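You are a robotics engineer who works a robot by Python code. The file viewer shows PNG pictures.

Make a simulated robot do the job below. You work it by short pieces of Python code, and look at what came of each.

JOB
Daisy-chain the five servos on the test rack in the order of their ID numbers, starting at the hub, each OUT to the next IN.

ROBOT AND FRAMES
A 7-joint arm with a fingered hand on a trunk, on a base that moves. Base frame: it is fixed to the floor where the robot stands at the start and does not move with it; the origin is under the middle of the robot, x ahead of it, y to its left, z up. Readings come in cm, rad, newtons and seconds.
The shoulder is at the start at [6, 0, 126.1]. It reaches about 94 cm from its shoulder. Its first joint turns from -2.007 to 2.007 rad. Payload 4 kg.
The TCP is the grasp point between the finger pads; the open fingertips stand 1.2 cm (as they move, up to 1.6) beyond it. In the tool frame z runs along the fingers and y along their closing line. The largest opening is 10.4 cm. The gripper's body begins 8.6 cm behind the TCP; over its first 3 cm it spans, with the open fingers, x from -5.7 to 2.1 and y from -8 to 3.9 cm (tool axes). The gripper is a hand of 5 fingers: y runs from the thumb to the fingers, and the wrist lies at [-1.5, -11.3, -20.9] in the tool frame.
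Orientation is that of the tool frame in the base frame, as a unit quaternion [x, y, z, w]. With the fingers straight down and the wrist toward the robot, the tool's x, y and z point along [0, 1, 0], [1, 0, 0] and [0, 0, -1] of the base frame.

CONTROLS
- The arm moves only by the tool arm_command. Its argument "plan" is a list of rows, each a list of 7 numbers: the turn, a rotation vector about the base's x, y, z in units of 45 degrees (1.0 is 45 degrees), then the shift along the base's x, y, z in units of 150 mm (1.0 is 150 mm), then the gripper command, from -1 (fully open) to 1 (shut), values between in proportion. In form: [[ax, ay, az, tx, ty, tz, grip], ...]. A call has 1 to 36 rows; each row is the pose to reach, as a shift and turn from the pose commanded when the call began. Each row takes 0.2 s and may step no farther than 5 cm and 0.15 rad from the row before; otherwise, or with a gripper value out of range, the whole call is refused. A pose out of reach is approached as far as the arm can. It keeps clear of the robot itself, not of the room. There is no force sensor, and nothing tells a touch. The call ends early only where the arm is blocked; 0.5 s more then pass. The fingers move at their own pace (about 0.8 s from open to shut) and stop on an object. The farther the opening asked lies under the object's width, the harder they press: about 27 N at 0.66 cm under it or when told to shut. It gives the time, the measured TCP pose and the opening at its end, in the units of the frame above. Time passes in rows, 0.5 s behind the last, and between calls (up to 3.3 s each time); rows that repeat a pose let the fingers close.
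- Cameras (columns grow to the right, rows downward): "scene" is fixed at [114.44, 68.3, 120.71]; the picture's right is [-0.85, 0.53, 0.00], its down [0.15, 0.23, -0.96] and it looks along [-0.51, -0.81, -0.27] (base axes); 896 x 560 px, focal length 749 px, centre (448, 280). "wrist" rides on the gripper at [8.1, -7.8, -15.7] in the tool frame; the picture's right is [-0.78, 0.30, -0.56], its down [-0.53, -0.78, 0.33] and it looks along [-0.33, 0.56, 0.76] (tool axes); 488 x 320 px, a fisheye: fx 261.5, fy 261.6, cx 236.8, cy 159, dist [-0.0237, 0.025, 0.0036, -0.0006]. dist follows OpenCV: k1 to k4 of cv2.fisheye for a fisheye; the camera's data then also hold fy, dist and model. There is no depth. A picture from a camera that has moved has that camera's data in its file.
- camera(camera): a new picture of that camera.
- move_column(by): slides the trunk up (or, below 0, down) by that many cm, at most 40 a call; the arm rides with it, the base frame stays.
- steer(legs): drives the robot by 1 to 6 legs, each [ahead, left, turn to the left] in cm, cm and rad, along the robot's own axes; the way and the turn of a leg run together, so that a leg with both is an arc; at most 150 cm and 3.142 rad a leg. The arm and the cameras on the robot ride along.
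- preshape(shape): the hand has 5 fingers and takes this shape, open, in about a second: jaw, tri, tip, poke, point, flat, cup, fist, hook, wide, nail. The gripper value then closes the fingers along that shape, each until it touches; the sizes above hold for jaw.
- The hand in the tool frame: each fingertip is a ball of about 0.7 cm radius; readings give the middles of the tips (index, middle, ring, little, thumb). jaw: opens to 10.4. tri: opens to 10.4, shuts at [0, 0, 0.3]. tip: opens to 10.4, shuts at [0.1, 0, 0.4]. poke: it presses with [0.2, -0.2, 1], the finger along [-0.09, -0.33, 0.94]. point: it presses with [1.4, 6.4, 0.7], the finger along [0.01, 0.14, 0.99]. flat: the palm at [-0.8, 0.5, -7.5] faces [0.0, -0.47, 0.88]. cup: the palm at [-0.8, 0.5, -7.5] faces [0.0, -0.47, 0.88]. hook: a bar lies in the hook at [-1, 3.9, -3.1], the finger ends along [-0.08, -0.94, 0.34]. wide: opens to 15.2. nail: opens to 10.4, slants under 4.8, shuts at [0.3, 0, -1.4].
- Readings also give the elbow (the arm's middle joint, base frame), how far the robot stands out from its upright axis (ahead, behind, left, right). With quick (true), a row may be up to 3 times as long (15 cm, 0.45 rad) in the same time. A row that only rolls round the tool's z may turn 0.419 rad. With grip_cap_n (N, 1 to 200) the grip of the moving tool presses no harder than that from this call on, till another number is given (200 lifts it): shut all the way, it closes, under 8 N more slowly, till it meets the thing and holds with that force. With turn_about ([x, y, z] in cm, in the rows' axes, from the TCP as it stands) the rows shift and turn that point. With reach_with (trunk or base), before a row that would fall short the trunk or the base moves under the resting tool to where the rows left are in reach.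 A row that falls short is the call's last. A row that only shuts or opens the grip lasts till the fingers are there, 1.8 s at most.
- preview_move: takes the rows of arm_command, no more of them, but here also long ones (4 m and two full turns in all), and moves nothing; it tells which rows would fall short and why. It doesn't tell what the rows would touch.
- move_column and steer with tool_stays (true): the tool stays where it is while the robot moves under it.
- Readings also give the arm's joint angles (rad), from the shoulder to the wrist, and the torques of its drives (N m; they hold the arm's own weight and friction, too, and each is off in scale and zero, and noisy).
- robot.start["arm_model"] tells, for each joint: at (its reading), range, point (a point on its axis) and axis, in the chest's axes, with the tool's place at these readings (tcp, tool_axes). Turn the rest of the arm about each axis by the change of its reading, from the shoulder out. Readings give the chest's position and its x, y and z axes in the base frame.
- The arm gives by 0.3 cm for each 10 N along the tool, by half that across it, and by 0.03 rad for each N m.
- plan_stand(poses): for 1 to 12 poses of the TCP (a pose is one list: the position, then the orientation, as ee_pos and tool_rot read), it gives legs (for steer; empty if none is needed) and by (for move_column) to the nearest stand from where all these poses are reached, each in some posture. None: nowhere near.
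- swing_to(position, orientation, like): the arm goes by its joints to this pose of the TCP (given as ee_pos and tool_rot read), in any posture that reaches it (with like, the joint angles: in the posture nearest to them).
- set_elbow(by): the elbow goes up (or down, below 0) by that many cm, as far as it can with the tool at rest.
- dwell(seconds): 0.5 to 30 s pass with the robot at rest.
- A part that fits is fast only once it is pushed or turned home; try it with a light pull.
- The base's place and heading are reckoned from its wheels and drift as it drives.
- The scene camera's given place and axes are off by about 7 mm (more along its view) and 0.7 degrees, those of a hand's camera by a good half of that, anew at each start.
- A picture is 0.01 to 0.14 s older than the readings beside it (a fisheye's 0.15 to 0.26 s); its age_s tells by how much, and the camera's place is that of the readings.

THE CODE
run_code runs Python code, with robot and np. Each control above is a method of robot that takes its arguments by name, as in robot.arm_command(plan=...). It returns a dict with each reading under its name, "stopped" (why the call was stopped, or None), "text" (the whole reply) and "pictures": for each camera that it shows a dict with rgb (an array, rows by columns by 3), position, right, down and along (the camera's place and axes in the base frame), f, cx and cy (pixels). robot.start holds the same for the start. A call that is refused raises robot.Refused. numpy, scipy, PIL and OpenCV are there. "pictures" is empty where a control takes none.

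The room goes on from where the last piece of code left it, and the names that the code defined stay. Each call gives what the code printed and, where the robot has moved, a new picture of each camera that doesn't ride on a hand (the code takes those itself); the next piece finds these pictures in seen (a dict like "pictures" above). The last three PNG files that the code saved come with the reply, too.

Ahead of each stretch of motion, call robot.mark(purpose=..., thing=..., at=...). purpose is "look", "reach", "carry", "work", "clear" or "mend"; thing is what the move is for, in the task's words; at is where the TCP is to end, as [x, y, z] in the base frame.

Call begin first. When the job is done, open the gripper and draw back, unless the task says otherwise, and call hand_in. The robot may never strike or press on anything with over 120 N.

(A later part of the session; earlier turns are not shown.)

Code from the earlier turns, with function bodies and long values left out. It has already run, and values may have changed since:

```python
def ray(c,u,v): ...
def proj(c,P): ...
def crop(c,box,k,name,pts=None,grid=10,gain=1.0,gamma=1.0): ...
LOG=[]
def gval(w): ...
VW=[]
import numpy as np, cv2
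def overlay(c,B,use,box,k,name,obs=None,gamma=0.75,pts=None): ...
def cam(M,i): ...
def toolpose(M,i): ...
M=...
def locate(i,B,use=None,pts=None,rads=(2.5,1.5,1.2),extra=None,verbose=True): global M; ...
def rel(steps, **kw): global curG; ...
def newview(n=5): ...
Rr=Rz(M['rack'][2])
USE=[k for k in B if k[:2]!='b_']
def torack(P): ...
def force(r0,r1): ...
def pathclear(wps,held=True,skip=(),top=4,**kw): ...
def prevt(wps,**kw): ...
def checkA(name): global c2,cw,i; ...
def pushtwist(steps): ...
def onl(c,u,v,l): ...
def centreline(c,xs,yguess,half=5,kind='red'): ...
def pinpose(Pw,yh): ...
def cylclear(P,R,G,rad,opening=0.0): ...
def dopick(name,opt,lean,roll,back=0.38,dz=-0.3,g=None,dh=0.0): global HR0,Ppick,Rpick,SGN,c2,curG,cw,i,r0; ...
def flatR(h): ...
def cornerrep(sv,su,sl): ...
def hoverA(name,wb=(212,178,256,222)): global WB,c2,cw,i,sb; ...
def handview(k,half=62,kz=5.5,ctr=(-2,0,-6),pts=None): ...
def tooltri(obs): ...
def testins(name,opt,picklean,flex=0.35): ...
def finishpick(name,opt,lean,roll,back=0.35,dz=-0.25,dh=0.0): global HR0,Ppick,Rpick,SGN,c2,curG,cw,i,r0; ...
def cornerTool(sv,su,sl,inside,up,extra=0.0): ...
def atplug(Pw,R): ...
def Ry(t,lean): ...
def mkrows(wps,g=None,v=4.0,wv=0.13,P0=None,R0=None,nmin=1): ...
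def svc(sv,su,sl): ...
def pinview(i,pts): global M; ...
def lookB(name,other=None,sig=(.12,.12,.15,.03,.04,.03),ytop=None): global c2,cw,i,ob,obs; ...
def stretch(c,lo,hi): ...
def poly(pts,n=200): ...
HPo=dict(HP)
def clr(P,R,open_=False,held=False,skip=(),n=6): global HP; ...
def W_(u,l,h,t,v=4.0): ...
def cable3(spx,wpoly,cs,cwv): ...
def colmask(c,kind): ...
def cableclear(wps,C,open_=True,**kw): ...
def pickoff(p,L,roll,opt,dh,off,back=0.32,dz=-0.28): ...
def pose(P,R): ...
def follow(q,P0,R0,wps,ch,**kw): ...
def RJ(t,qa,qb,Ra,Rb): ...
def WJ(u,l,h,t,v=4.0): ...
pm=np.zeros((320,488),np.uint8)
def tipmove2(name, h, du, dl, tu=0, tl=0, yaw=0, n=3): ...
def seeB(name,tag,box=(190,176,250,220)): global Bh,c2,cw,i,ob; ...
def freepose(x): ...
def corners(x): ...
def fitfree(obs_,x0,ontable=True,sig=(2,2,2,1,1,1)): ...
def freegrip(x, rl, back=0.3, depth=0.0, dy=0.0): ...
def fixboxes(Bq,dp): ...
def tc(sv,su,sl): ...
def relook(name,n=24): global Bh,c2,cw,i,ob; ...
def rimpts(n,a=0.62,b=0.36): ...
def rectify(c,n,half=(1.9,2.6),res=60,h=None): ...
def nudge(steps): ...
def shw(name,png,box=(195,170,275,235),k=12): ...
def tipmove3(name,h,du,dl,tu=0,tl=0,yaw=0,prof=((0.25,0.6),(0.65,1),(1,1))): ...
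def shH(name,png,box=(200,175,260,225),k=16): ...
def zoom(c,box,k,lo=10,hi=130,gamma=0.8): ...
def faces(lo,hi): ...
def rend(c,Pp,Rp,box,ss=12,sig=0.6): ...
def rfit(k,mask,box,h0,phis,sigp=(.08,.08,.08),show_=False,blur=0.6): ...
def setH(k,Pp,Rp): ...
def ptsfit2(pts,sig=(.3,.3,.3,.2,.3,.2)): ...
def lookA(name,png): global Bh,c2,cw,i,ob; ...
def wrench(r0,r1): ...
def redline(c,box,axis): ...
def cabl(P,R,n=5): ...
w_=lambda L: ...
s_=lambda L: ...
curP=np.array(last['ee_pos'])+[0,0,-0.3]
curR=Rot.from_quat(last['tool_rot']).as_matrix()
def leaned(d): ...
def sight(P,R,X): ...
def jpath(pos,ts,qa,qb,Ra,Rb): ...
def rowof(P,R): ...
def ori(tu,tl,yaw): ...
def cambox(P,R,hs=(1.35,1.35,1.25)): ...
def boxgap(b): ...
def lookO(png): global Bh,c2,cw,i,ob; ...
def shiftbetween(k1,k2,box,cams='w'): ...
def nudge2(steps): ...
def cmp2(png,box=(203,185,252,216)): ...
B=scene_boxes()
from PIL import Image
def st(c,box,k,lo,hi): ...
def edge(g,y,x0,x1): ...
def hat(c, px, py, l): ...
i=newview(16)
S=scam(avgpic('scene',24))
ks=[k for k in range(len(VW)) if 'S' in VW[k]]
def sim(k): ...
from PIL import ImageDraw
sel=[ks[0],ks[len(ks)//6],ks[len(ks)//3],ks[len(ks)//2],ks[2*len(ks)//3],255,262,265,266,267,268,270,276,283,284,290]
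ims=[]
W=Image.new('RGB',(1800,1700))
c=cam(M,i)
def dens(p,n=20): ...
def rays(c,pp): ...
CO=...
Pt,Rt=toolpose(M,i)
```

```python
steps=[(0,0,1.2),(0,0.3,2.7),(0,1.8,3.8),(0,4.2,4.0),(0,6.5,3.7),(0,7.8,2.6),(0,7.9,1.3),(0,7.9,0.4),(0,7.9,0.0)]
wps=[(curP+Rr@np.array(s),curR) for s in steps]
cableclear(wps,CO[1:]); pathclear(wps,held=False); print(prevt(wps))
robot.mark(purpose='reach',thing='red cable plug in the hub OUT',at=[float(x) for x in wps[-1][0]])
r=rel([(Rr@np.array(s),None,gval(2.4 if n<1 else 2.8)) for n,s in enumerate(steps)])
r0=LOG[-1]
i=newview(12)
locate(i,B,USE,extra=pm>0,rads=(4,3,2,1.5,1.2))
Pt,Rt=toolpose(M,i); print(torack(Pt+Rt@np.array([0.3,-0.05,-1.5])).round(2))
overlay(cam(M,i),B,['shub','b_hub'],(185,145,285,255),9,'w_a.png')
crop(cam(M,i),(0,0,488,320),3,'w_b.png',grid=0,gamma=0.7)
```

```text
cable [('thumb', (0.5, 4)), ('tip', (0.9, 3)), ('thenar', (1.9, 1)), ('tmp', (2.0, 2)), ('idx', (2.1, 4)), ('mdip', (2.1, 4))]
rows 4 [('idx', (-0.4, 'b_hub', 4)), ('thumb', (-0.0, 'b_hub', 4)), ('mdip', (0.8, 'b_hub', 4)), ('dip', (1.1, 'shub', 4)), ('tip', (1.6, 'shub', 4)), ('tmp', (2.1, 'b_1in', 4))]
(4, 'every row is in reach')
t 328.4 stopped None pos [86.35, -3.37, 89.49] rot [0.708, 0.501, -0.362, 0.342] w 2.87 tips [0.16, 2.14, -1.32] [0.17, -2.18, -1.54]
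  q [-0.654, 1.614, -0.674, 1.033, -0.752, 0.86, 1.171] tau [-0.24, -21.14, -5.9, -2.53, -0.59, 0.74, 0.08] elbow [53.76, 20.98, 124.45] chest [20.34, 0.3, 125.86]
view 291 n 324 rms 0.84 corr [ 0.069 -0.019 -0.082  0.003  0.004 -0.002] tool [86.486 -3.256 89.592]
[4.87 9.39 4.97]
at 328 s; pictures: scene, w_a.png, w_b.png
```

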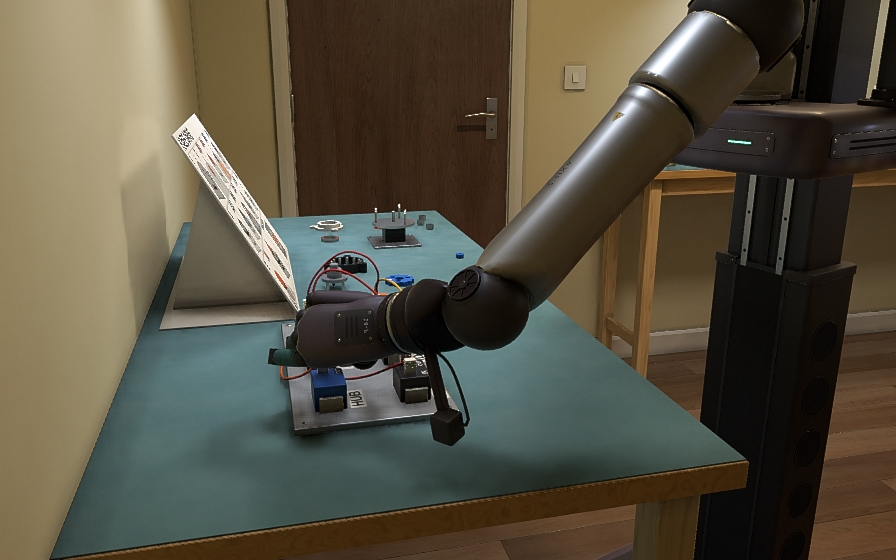

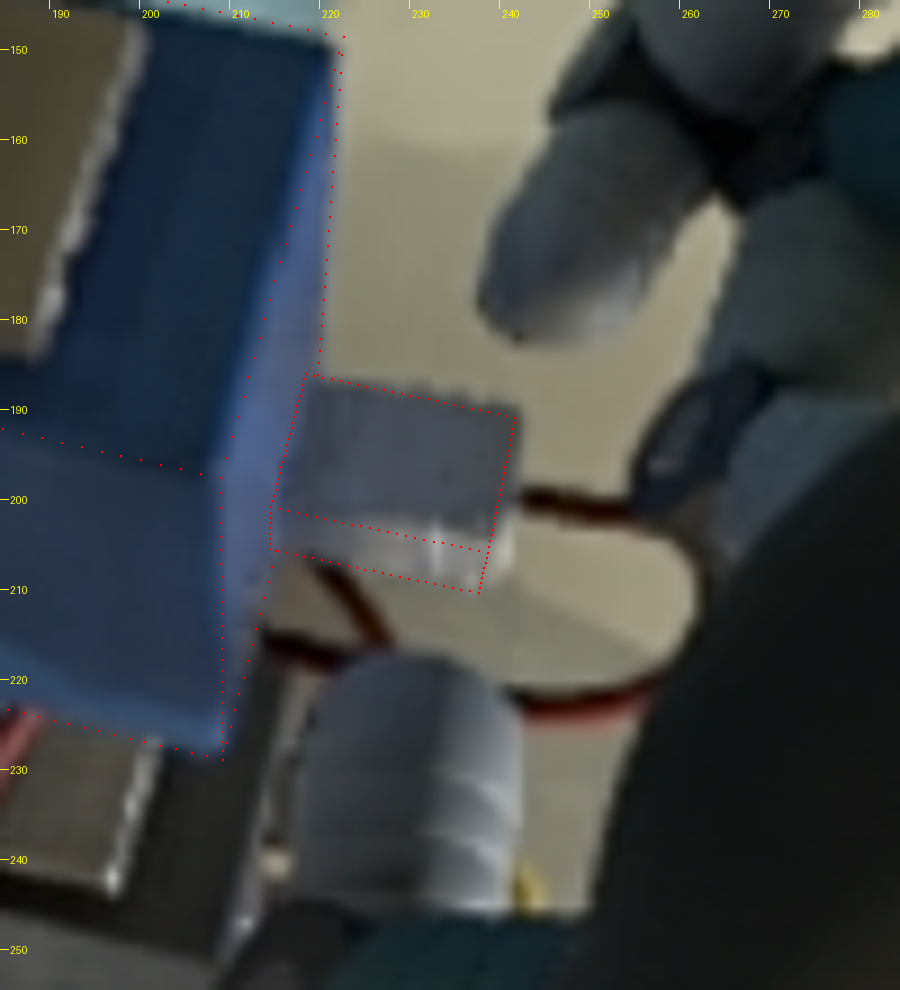

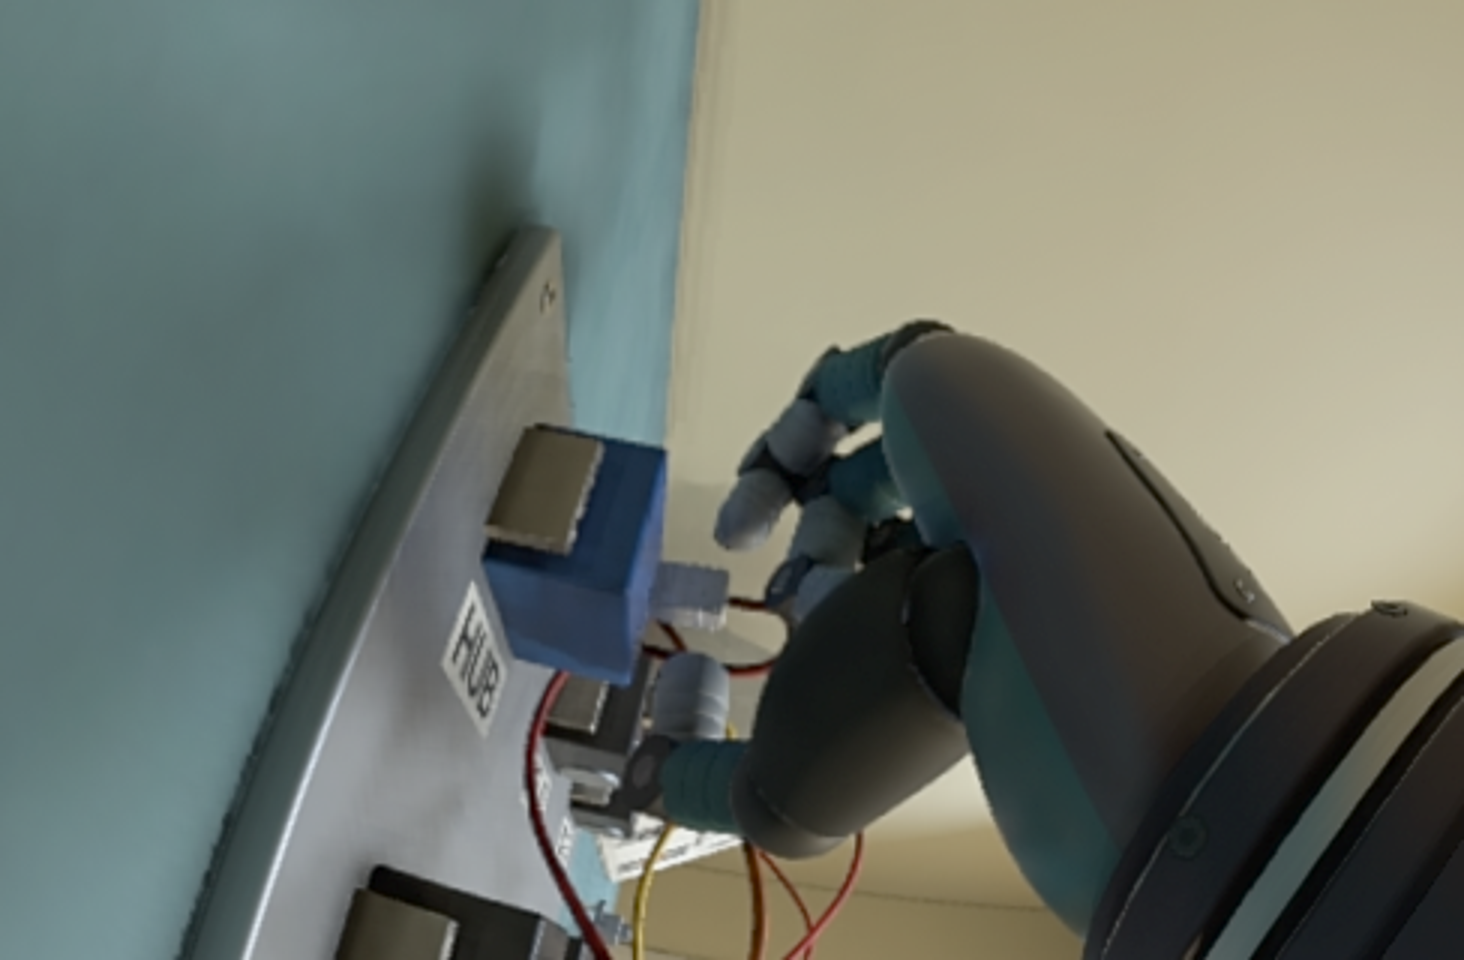

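```python
robot.mark(purpose='work',thing='red cable plug in the hub OUT: press it fully home',at=[86.33,-3.45,88.9])
r=rel([(Rr@[0,-0.1,-0.25],None,gval(2.2)),(Rr@[0,-0.1,-0.25],None,1.0)],grip_cap_n=24)
r1=LOG[-1]
i=newview(12)
print(force(r0,LOG[-1]))
locate(i,B,USE,extra=pm>0,rads=(4,3,2,1.5,1.2))
Pt,Rt=toolpose(M,i); print(torack(Pt+Rt@np.array([0.3,-0.05,-1.5])).round(2))
overlay(cam(M,i),B,['shub','b_hub'],(195,145,275,245),10,'w_a.png')
def hubm(k):
    c=cam(M,k); g=np.array(c['rgb'],float).mean(2)
    e=[hat(c,edge(g,y,214,232),y,10.5)[1] for y in (160,164,168,172,176)]
    p=[hat(c,edge(g,y,238,251),y,9.55)[1] for y in (193,194,195,196,197)]
    print(k,np.round(e,3),np.round(p,3))
hubm(i-1); hubm(i)
```

```text
t 330.4 stopped None pos [86.36, -3.52, 89.33] rot [0.708, 0.501, -0.363, 0.341] w 0.54 tips [0.34, 0.82, -1.45] [0.38, -1.24, -1.49]
  q [-0.651, 1.62, -0.674, 1.031, -0.752, 0.857, 1.173] tau [-0.47, -21.76, -5.25, -3.2, -0.65, 0.6, 0.03] elbow [53.45, 21.25, 124.1] chest [20.32, 0.3, 125.86]
(array([-0.712, -0.919,  0.273]), np.float64(-0.16014192689527937))
view 292 n 311 rms 0.79 corr [-0.061 -0.053 -0.016  0.002  0.004 -0.   ] tool [86.454 -3.448 89.214]
[4.9 9.2 4.6]
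291 [3.402 3.192 3.479 3.54  3.598] [5.229 5.236 5.241 5.247 5.259]
292 [3.459 3.464 3.528 3.302 3.573] [5.232 5.245 5.222 5.225 5.235]
at 330 s; pictures: scene, w_a.png
```

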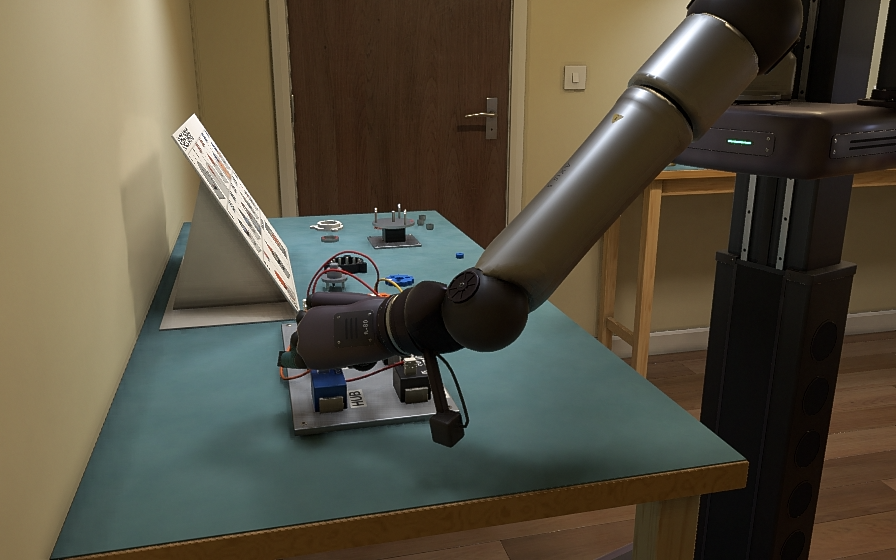

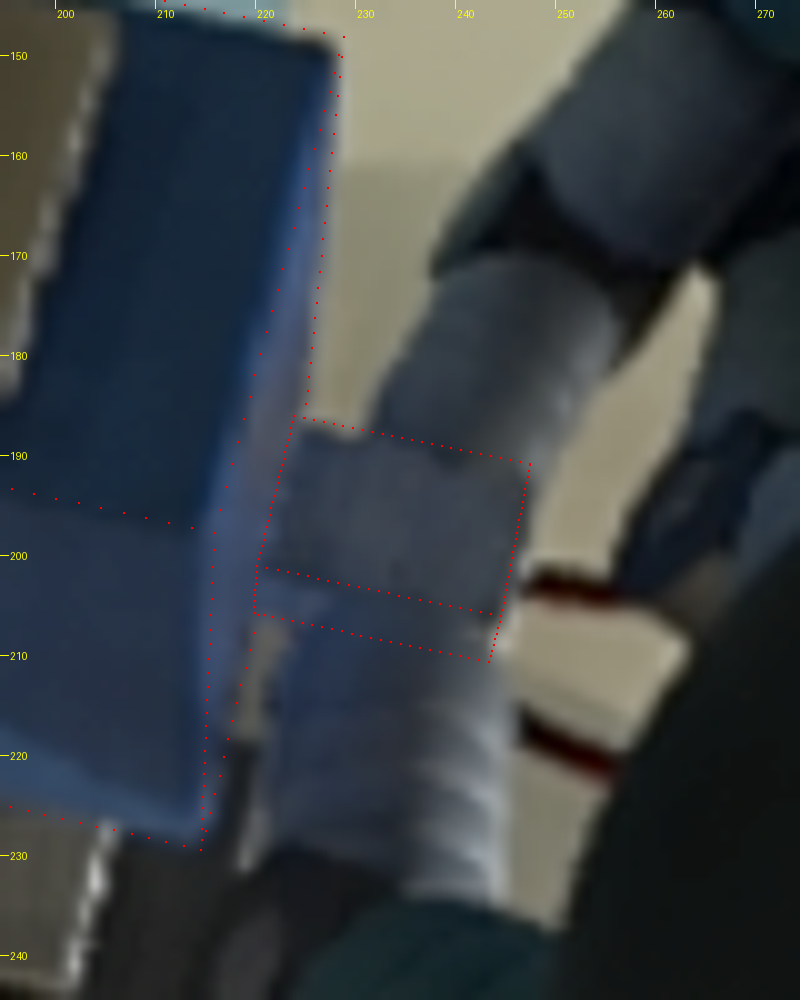

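```python
r=rel([((0,0,-0.2),None,None),((0,0,-0.4),None,None),((0,0,-0.6),None,None),((0,0,-0.8),None,None)])
i=newview(16)
print(force(r0,LOG[-1]),force(r1,LOG[-1]))
locate(i,B,USE,extra=pm>0,rads=(4,3,2,1.5,1.2))
Pt,Rt=toolpose(M,i); print(torack(Pt+Rt@np.array([0.3,-0.05,-1.5])).round(2))
overlay(cam(M,i),B,['shub','b_hub'],(195,145,275,245),10,'w_a.png')
hubm(i)
ims=[st(cam(M,k),(205,165,265,235),9,20,125) for k in (i-2,i-1,i)]
W=Image.new('RGB',(sum(x.width for x in ims),ims[0].height))
x0=0
for x in ims: W.paste(x,(x0,0)); x0+=x.width
W.save('w_c.png')
```

```text
t 331.6 stopped None pos [86.44, -3.43, 88.99] rot [0.708, 0.501, -0.361, 0.342] w 0.51 tips [0.35, 0.84, -1.45] [-0.01, -1.22, -1.57]
  q [-0.649, 1.632, -0.674, 1.018, -0.75, 0.862, 1.176] tau [-1.39, -15.47, 0.33, -1.73, 1.12, -1.17, 0.26] elbow [54.07, 21.06, 123.74] chest [20.13, 0.23, 125.98]
(array([ 2.046, -2.281, 12.526]), np.float64(13.715682746631543)) (array([ 2.755, -1.362, 12.247]), np.float64(13.877089166221209))
view 293 n 306 rms 0.73 corr [ 0.034 -0.003  0.028  0.003  0.001 -0.002] tool [86.5   -3.407 88.985]
[4.93 9.25 4.37]
293 [3.371 3.428 3.454 3.522 3.566] [5.08  5.079 5.1   5.114 5.127]
at 332 s; pictures: scene, w_a.png, w_c.png
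```

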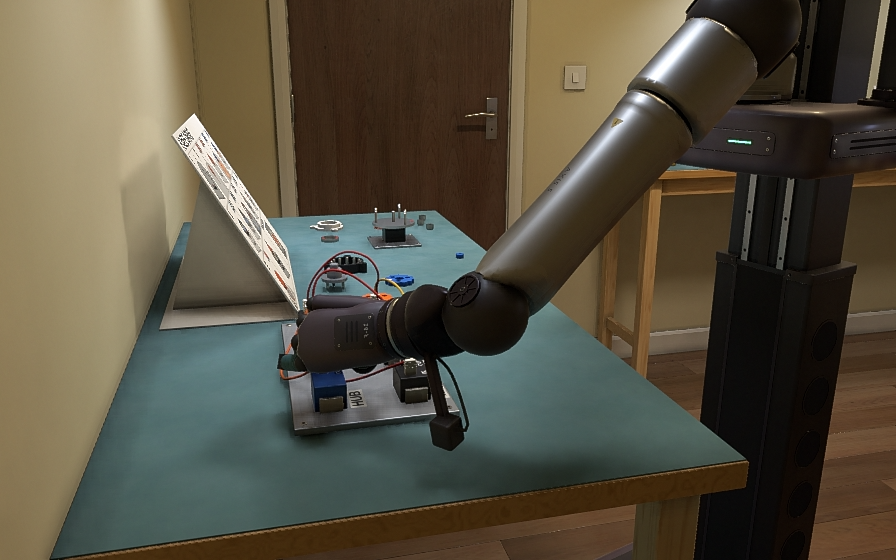

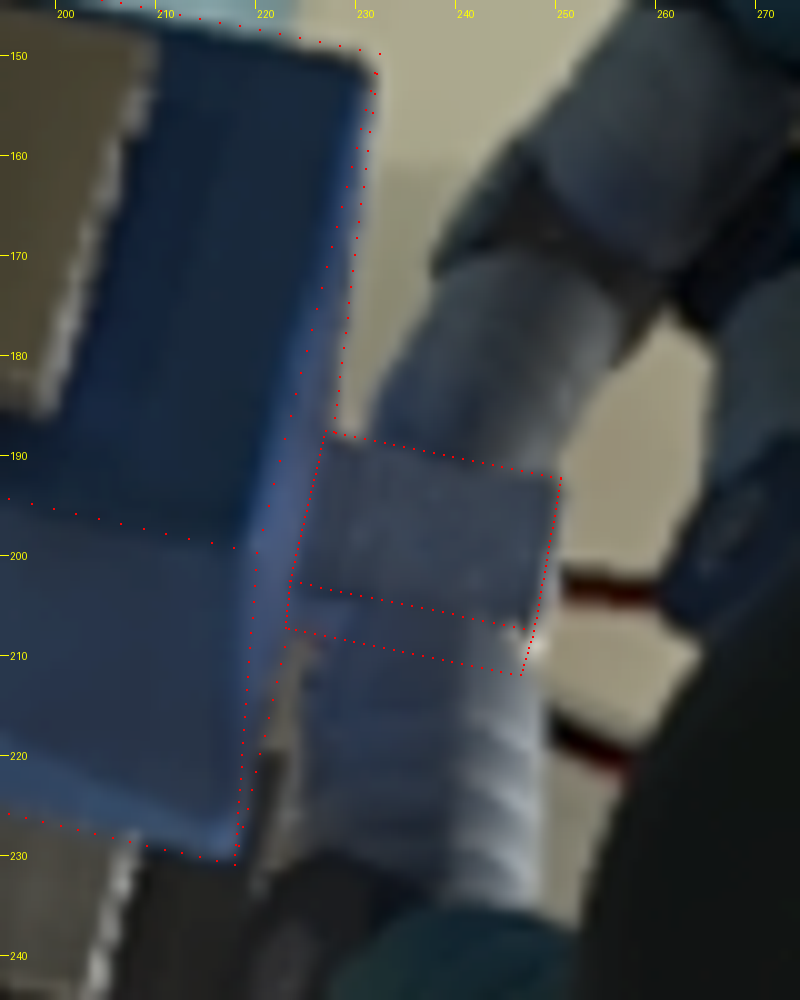

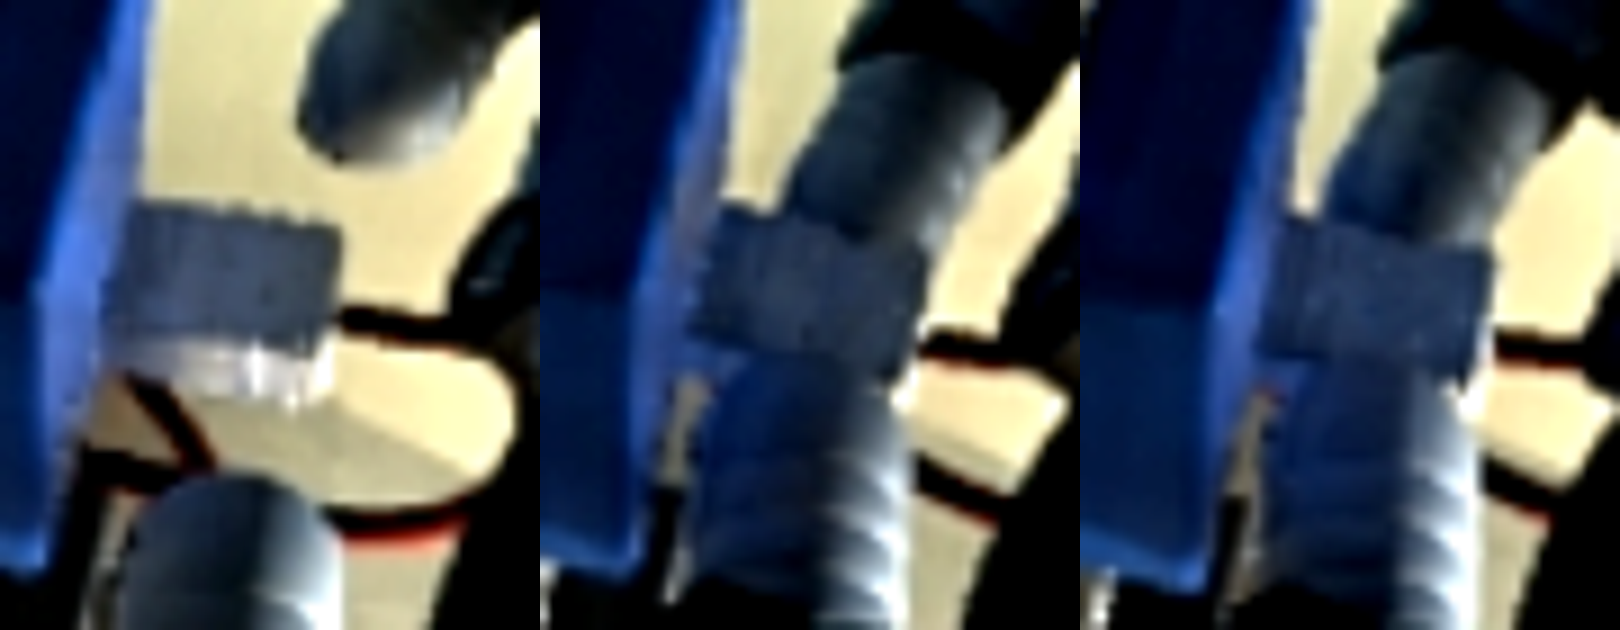

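```python
robot.mark(purpose='clear',thing='red cable plug in the hub OUT',at=[86.35,-3.42,89.5])
r=rel([((0,0,0.35),None,None),((0,0,0.45),None,gval(1.4)),((0,0,0.7),None,gval(2.4)),((0,0,1.05),None,gval(2.7))])
i=newview(16)
print(force(r0,LOG[-1]))
locate(i,B,USE,extra=pm>0,rads=(4,3,2,1.5,1.2))
hubm(i)
overlay(cam(M,i),B,['shub','b_hub'],(195,145,275,245),10,'w_a.png')
ims=[st(cam(M,k),(205,165,265,235),9,20,145) for k in (291,i)]
W=Image.new('RGB',(sum(x.width for x in ims),ims[0].height))
x0=0
for x in ims: W.paste(x,(x0,0)); x0+=x.width
W.save('w_c.png')
```

```text
t 332.9 stopped None pos [86.5, -3.44, 89.47] rot [0.707, 0.501, -0.363, 0.342] w 2.76 tips [0.26, 2.11, -1.44] [0.23, -2.24, -1.46]
  q [-0.656, 1.614, -0.677, 1.04, -0.752, 0.853, 1.173] tau [0.23, -21.19, -5.59, -2.64, -0.58, 0.93, 0.05] elbow [53.78, 21.4, 124.41] chest [20.24, 0.31, 125.9]
(array([-0.266,  0.346,  0.31 ]), np.float64(0.15595133509336478))
view 294 n 304 rms 0.73 corr [-0.105  0.12  -0.014  0.003  0.     0.001] tool [86.378 -3.396 89.363]
294 [3.431 3.444 3.507 3.562 3.267] [5.184 5.19  5.198 5.207 5.189]
at 333 s; pictures: scene, w_a.png, w_c.png
```

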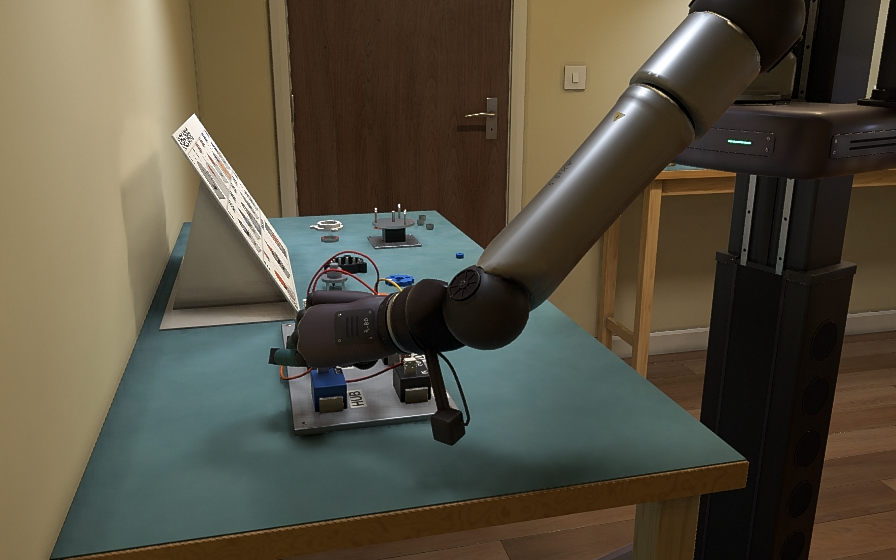

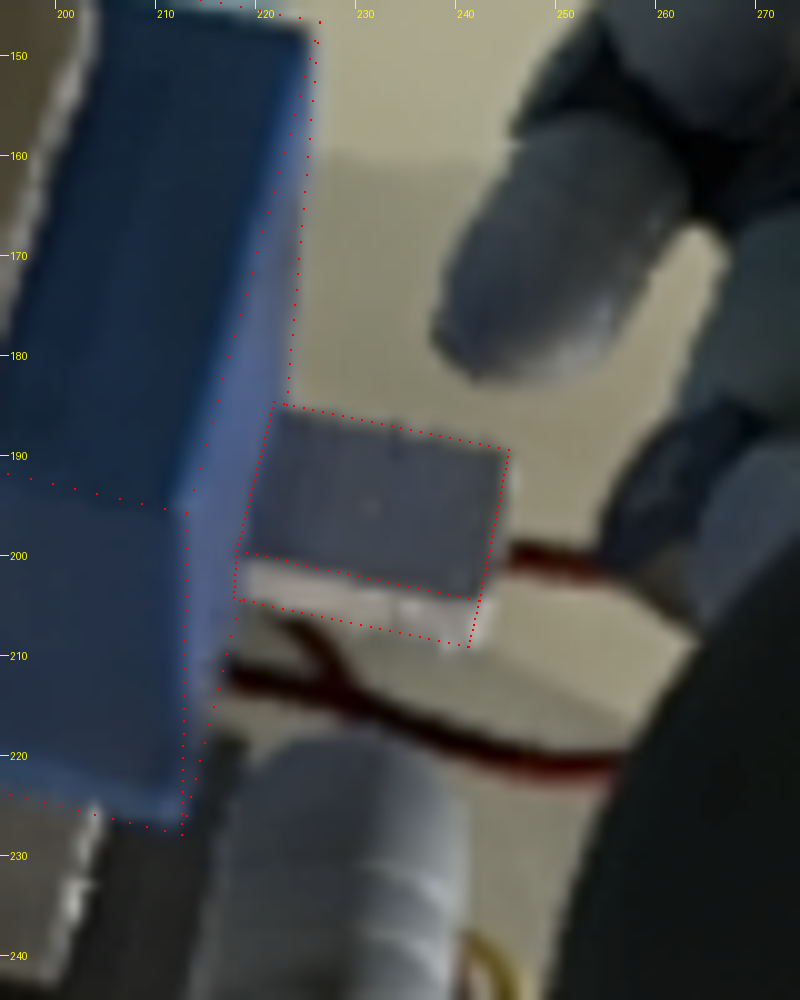

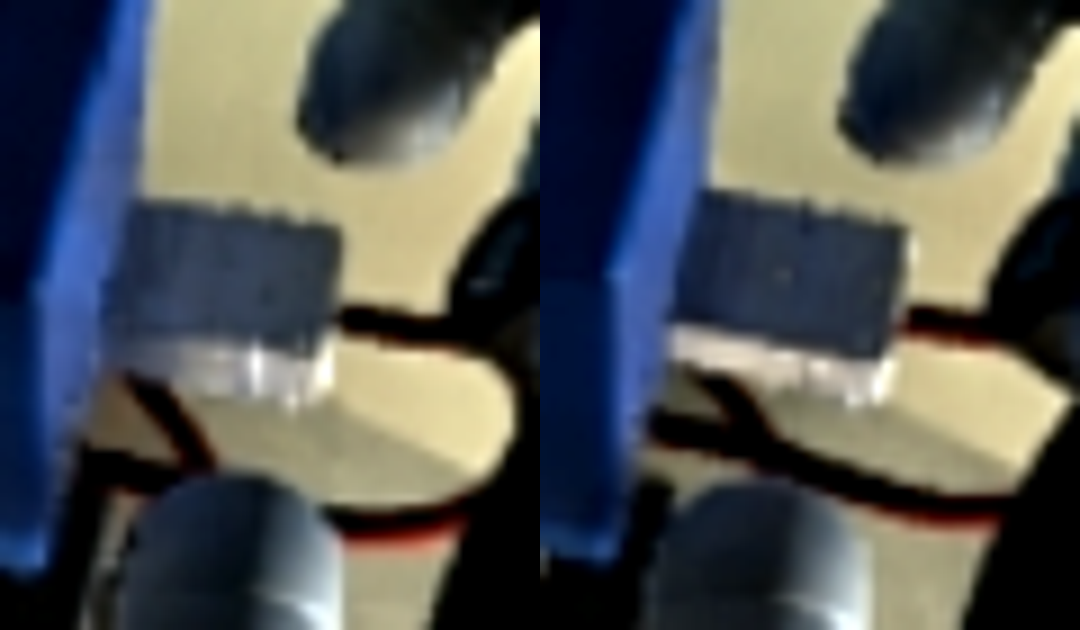

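```python
def viewsfor(n,rmax=21):
    C=B['b_'+n][0]; L=[]
    for k in range(len(VW)):
        try: c=cam(M,k)
        except Exception: continue
        d=C-np.array(c['position']); r_=np.linalg.norm(d)
        if d@np.array(c['along'])<=0 or r_>rmax: continue
        px=np.ravel(proj(c,np.array([C])))
        if 8<px[0]<480 and 8<px[1]<312: L.append((k,round(float(r_),1),round(float(np.degrees(np.arcsin(-d[2]/r_)))),px))
    return L
for n in ('1in','1out','2in','2out','3in','3out','5in'):
    print(n,[(a,b,c_) for a,b,c_,_ in viewsfor(n)])
```

```text
1in [(17, 20.6, 57), (18, 20.7, 46), (19, 20.8, 46), (32, 19.2, 61), (33, 18.2, 57), (34, 19.3, 45), (35, 19.4, 45), (39, 20.8, 46), (40, 20.9, 46), (41, 20.8, 46), (42, 20.8, 46), (43, 20.9, 60), (44, 20.8, 60), (45, 20.3, 58), (46, 20.4, 58), (47, 19.4, 56), (48, 19.7, 57), (57, 15.8, 12), (58, 15.8, 12), (59, 15.8, 7), (60, 15.7, 7), (61, 15.7, 4), (62, 15.6, 4), (63, 15.8, 2), (64, 15.7, 2), (65, 15.9, 0), (66, 15.8, 0), (183, 5.8, 14), (184, 5.8, 14), (185, 5.8, 14), (258, 20.7, 42), (259, 20.7, 42), (260, 19.9, 36), (261, 19.7, 36), (262, 20.2, 35), (263, 20.0, 35), (264, 20.3, 35), (265, 20.3, 35), (268, 3.2, 40), (269, 3.1, 38), (270, 2.3, 18), (271, 2.4, 16), (272, 2.4, 13), (273, 2.4, 12), (274, 2.5, 9)]
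1out [(17, 19.5, 62), (18, 19.3, 50), (19, 19.4, 50), (20, 20.4, 52), (32, 18.2, 67), (33, 17.1, 64), (34, 17.7, 50), (35, 17.7, 51), (39, 19.6, 50), (40, 19.6, 50), (41, 19.5, 50), (42, 19.5, 50), (43, 20.1, 64), (44, 20.1, 64), (45, 19.5, 63), (46, 19.5, 63), (47, 18.5, 61), (48, 18.8, 62), (57, 18.0, 10), (58, 18.0, 10), (59, 18.0, 6), (60, 17.9, 6), (61, 18.0, 4), (62, 17.9, 3), (63, 18.0, 2), (64, 17.9, 2), (65, 18.1, 0), (66, 18.1, 0), (183, 8.3, 10), (184, 8.3, 10), (185, 8.3, 10), (254, 20.8, 51), (256, 20.3, 51), (257, 20.4, 51), (258, 19.8, 44), (259, 19.8, 45), (260, 18.9, 39), (261, 18.8, 39), (262, 19.3, 37), (263, 19.0, 37), (264, 19.3, 37), (265, 19.3, 37), (268, 5.4, 22), (270, 4.8, 9)]
2in [(78, 19.2, 53), (79, 19.2, 53), (80, 18.7, 55), (81, 18.7, 55), (82, 18.2, 53), (83, 18.3, 54), (84, 17.8, 52), (85, 17.8, 52), (86, 17.8, 52), (87, 17.8, 53), (138, 18.6, 60), (139, 18.9, 61), (140, 17.7, 59), (141, 17.8, 60), (142, 17.5, 62), (143, 17.5, 62), (144, 15.4, 3), (145, 15.4, 3), (146, 15.5, 8), (147, 15.5, 8), (148, 15.5, 5), (149, 15.6, 5), (150, 15.5, 4), (151, 15.5, 4), (152, 15.4, 3), (153, 15.4, 3)]
2out [(78, 18.3, 57), (79, 18.3, 57), (80, 17.8, 59), (81, 17.9, 59), (82, 17.3, 57), (83, 17.4, 58), (84, 16.9, 56), (85, 16.9, 57), (86, 16.9, 56), (87, 16.9, 57), (138, 18.7, 59), (139, 19.0, 61), (140, 18.0, 58), (141, 18.1, 58), (142, 17.9, 60), (143, 17.9, 60), (144, 17.6, 3), (145, 17.7, 2), (146, 17.8, 7), (147, 17.8, 7), (148, 17.8, 4), (149, 17.9, 4), (150, 17.8, 3), (151, 17.9, 3), (152, 17.7, 2), (153, 17.7, 2)]
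3in [(96, 19.2, 61), (97, 19.2, 62), (98, 18.8, 60), (99, 18.9, 60), (100, 18.3, 58), (101, 18.2, 58), (102, 18.2, 57), (103, 18.2, 58), (104, 18.7, 59), (105, 18.7, 60), (108, 19.9, 64), (109, 19.9, 64), (110, 18.2, 47), (111, 18.2, 47), (118, 19.8, 16), (119, 19.8, 16), (120, 19.5, 13), (121, 19.4, 13), (122, 19.6, 13), (123, 19.5, 13), (124, 19.2, 62), (125, 19.3, 62), (126, 18.8, 58), (127, 18.9, 58), (128, 18.1, 56), (129, 18.1, 57), (130, 17.8, 55), (131, 17.8, 56), (156, 18.9, 15), (157, 18.9, 15), (158, 18.3, 8), (159, 18.4, 8), (160, 18.3, 8), (161, 18.3, 8), (162, 20.7, 53), (163, 20.6, 53), (164, 20.8, 43), (165, 20.6, 44), (166, 20.2, 41), (167, 20.1, 42), (168, 20.1, 42), (169, 20.2, 40), (170, 20.1, 41), (171, 20.0, 39), (172, 19.9, 40), (243, 19.3, 62), (244, 19.4, 62), (245, 19.4, 62), (246, 19.4, 58), (247, 19.4, 59), (248, 18.8, 58), (249, 18.9, 58), (250, 18.7, 57), (251, 18.9, 58), (252, 18.7, 60), (253, 18.9, 60), (254, 19.4, 56), (255, 19.3, 57), (256, 19.6, 54), (257, 19.6, 55)]
3out [(96, 18.6, 64), (97, 18.7, 65), (98, 18.2, 64), (99, 18.3, 64), (100, 17.6, 62), (101, 17.5, 62), (102, 17.4, 61), (103, 17.4, 62), (104, 18.0, 63), (105, 18.0, 64), (108, 20.3, 62), (109, 20.3, 62), (110, 18.1, 47), (111, 18.1, 47), (116, 16.3, 4), (117, 16.3, 4), (118, 20.8, 15), (119, 20.8, 15), (120, 20.5, 12), (121, 20.4, 13), (122, 20.6, 12), (123, 20.5, 12), (124, 18.7, 65), (125, 18.7, 66), (126, 18.2, 61), (127, 18.3, 61), (128, 17.5, 59), (129, 17.5, 60), (130, 17.2, 58), (131, 17.2, 59), (138, 16.2, 83), (139, 16.7, 83), (140, 15.6, 78), (141, 15.7, 78), (142, 16.1, 75), (143, 16.1, 75), (156, 20.3, 14), (157, 20.4, 14), (158, 19.8, 7), (159, 19.9, 7), (160, 19.7, 7), (161, 19.8, 7), (162, 19.6, 57), (163, 19.5, 58), (164, 19.1, 48), (165, 19.0, 49), (166,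 18.5, 46), (167, 18.4, 47), (168, 18.4, 47), (169, 18.4, 45), (170, 18.3, 45), (171, 18.2, 44), (172, 18.1, 45), (243, 20.1, 58), (244, 20.3, 58), (245, 20.3, 58), (246, 20.3, 54), (247, 20.4, 54), (248, 19.7, 53), (249, 19.8, 54), (250, 19.7, 53), (251, 19.8, 53), (252, 19.7, 55), (253, 19.8, 55), (254, 20.5, 51), (255, 20.4, 53), (256, 20.8, 50), (257, 20.8, 50)]
5in [(32, 17.2, 77), (33, 15.8, 76), (34, 14.5, 71), (35, 14.5, 71), (118, 19.3, 16), (119, 19.2, 17), (120, 19.0, 13), (121, 18.9, 14), (122, 19.1, 13), (123, 19.0, 14), (154, 14.7, 54), (155, 14.7, 53), (175, 19.6, 37), (176, 19.6, 38), (177, 19.6, 37), (178, 19.6, 37), (179, 20.6, 35), (180, 20.5, 35), (181, 20.7, 35), (182, 20.6, 35), (183, 16.2, 5), (184, 16.1, 5), (185, 16.1, 5), (243, 19.4, 61), (244, 19.5, 62), (245, 19.5, 62), (246, 18.9, 60), (247, 19.0, 61), (248, 18.5, 59), (249, 18.5, 60), (250, 18.4, 59), (251, 18.5, 59), (252, 18.4, 62), (253, 18.4, 62), (254, 18.0, 63), (255, 18.1, 63), (256, 17.8, 63), (257, 17.9, 63)]
at 333 s; pictures: none, as the robot has not moved
```

```python
def pcrop(k,n,half=None,size=480,cc=None,lo=None,hi=None):
    c=cam(M,k) if cc is None else cc
    C=B['b_'+n][0]; r_=np.linalg.norm(C-np.array(c['position'])); px=np.ravel(proj(c,np.array([C])))
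    h=half or int(2.0/r_*c['f'])
    x0,y0=int(px[0])-h,int(px[1])-h
    a=np.array(c['rgb'],float); a=np.pad(a,((200,200),(200,200),(0,0)))[y0+200:y0+200+2*h,x0+200:x0+200+2*h]
    lo_=np.percentile(a,1) if lo is None else lo; hi_=np.percentile(a,99) if hi is None else hi
    a=np.clip((a-lo_)/(hi_-lo_),0,1)**0.75*255
    im=Image.fromarray(a.astype(np.uint8)).resize((size,size),Image.BICUBIC); d=ImageDraw.Draw(im); s=size/(2*h)
    sv='shub' if n=='hub' else 's'+n[0]
    for nm,col,top in (('b_'+n,(255,0,0),False),(sv,(0,255,0),True)):
        C_,R_,H_=B[nm]
        cs=[np.array([a_,b_,c_]) for a_ in(-1,1) for b_ in(-1,1) for c_ in(-1,1)]
        for p in cs:
            for ax in range(3):
                if p[ax]<0:
                    q=p.copy(); q[ax]=1
                    P1=C_+R_@(p*H_); P2=C_+R_@(q*H_)
                    if top and min(P1[2],P2[2])<C_[2]: continue
                    nn=max(int(np.linalg.norm(P2-P1)/0.15),2)
                    for u_,v_ in np.array(proj(c,np.linspace(P1,P2,nn))).reshape(-1,2):
                        X=(u_-x0)*s; Y=(v_-y0)*s; d.ellipse([X-1,Y-1,X+1,Y+1],fill=col)
    d.text((4,4),f'{n} v{k} r{r_:.0f}',fill=(255,255,0)); return im
def mont(ims,cols,name):
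    w,h=ims[0].size; rows=(len(ims)+cols-1)//cols
    W=Image.new('RGB',(w*cols,h*rows))
    for n,x in enumerate(ims): W.paste(x,((n%cols)*w,(n//cols)*h))
    W.save(name)
mont([pcrop(k,n) for k,n in [(294,'hub'),(291,'hub'),(290,'4in'),(66,'1in'),(183,'1in'),(185,'1in'),(183,'1out'),(185,'1out'),(66,'1out'),(65,'1out'),(268,'1out'),(260,'1out')]],4,'m_a.png')
mont([pcrop(k,n) for k,n in [(87,'2in'),(144,'2in'),(147,'2in'),(153,'2in'),(152,'2out'),(153,'2out'),(158,'3in'),(161,'3in'),(172,'3out'),(171,'3out'),(257,'5in'),(256,'5in')]],4,'m_b.png')
```

```text
at 333 s; pictures: m_a.png, m_b.png
```

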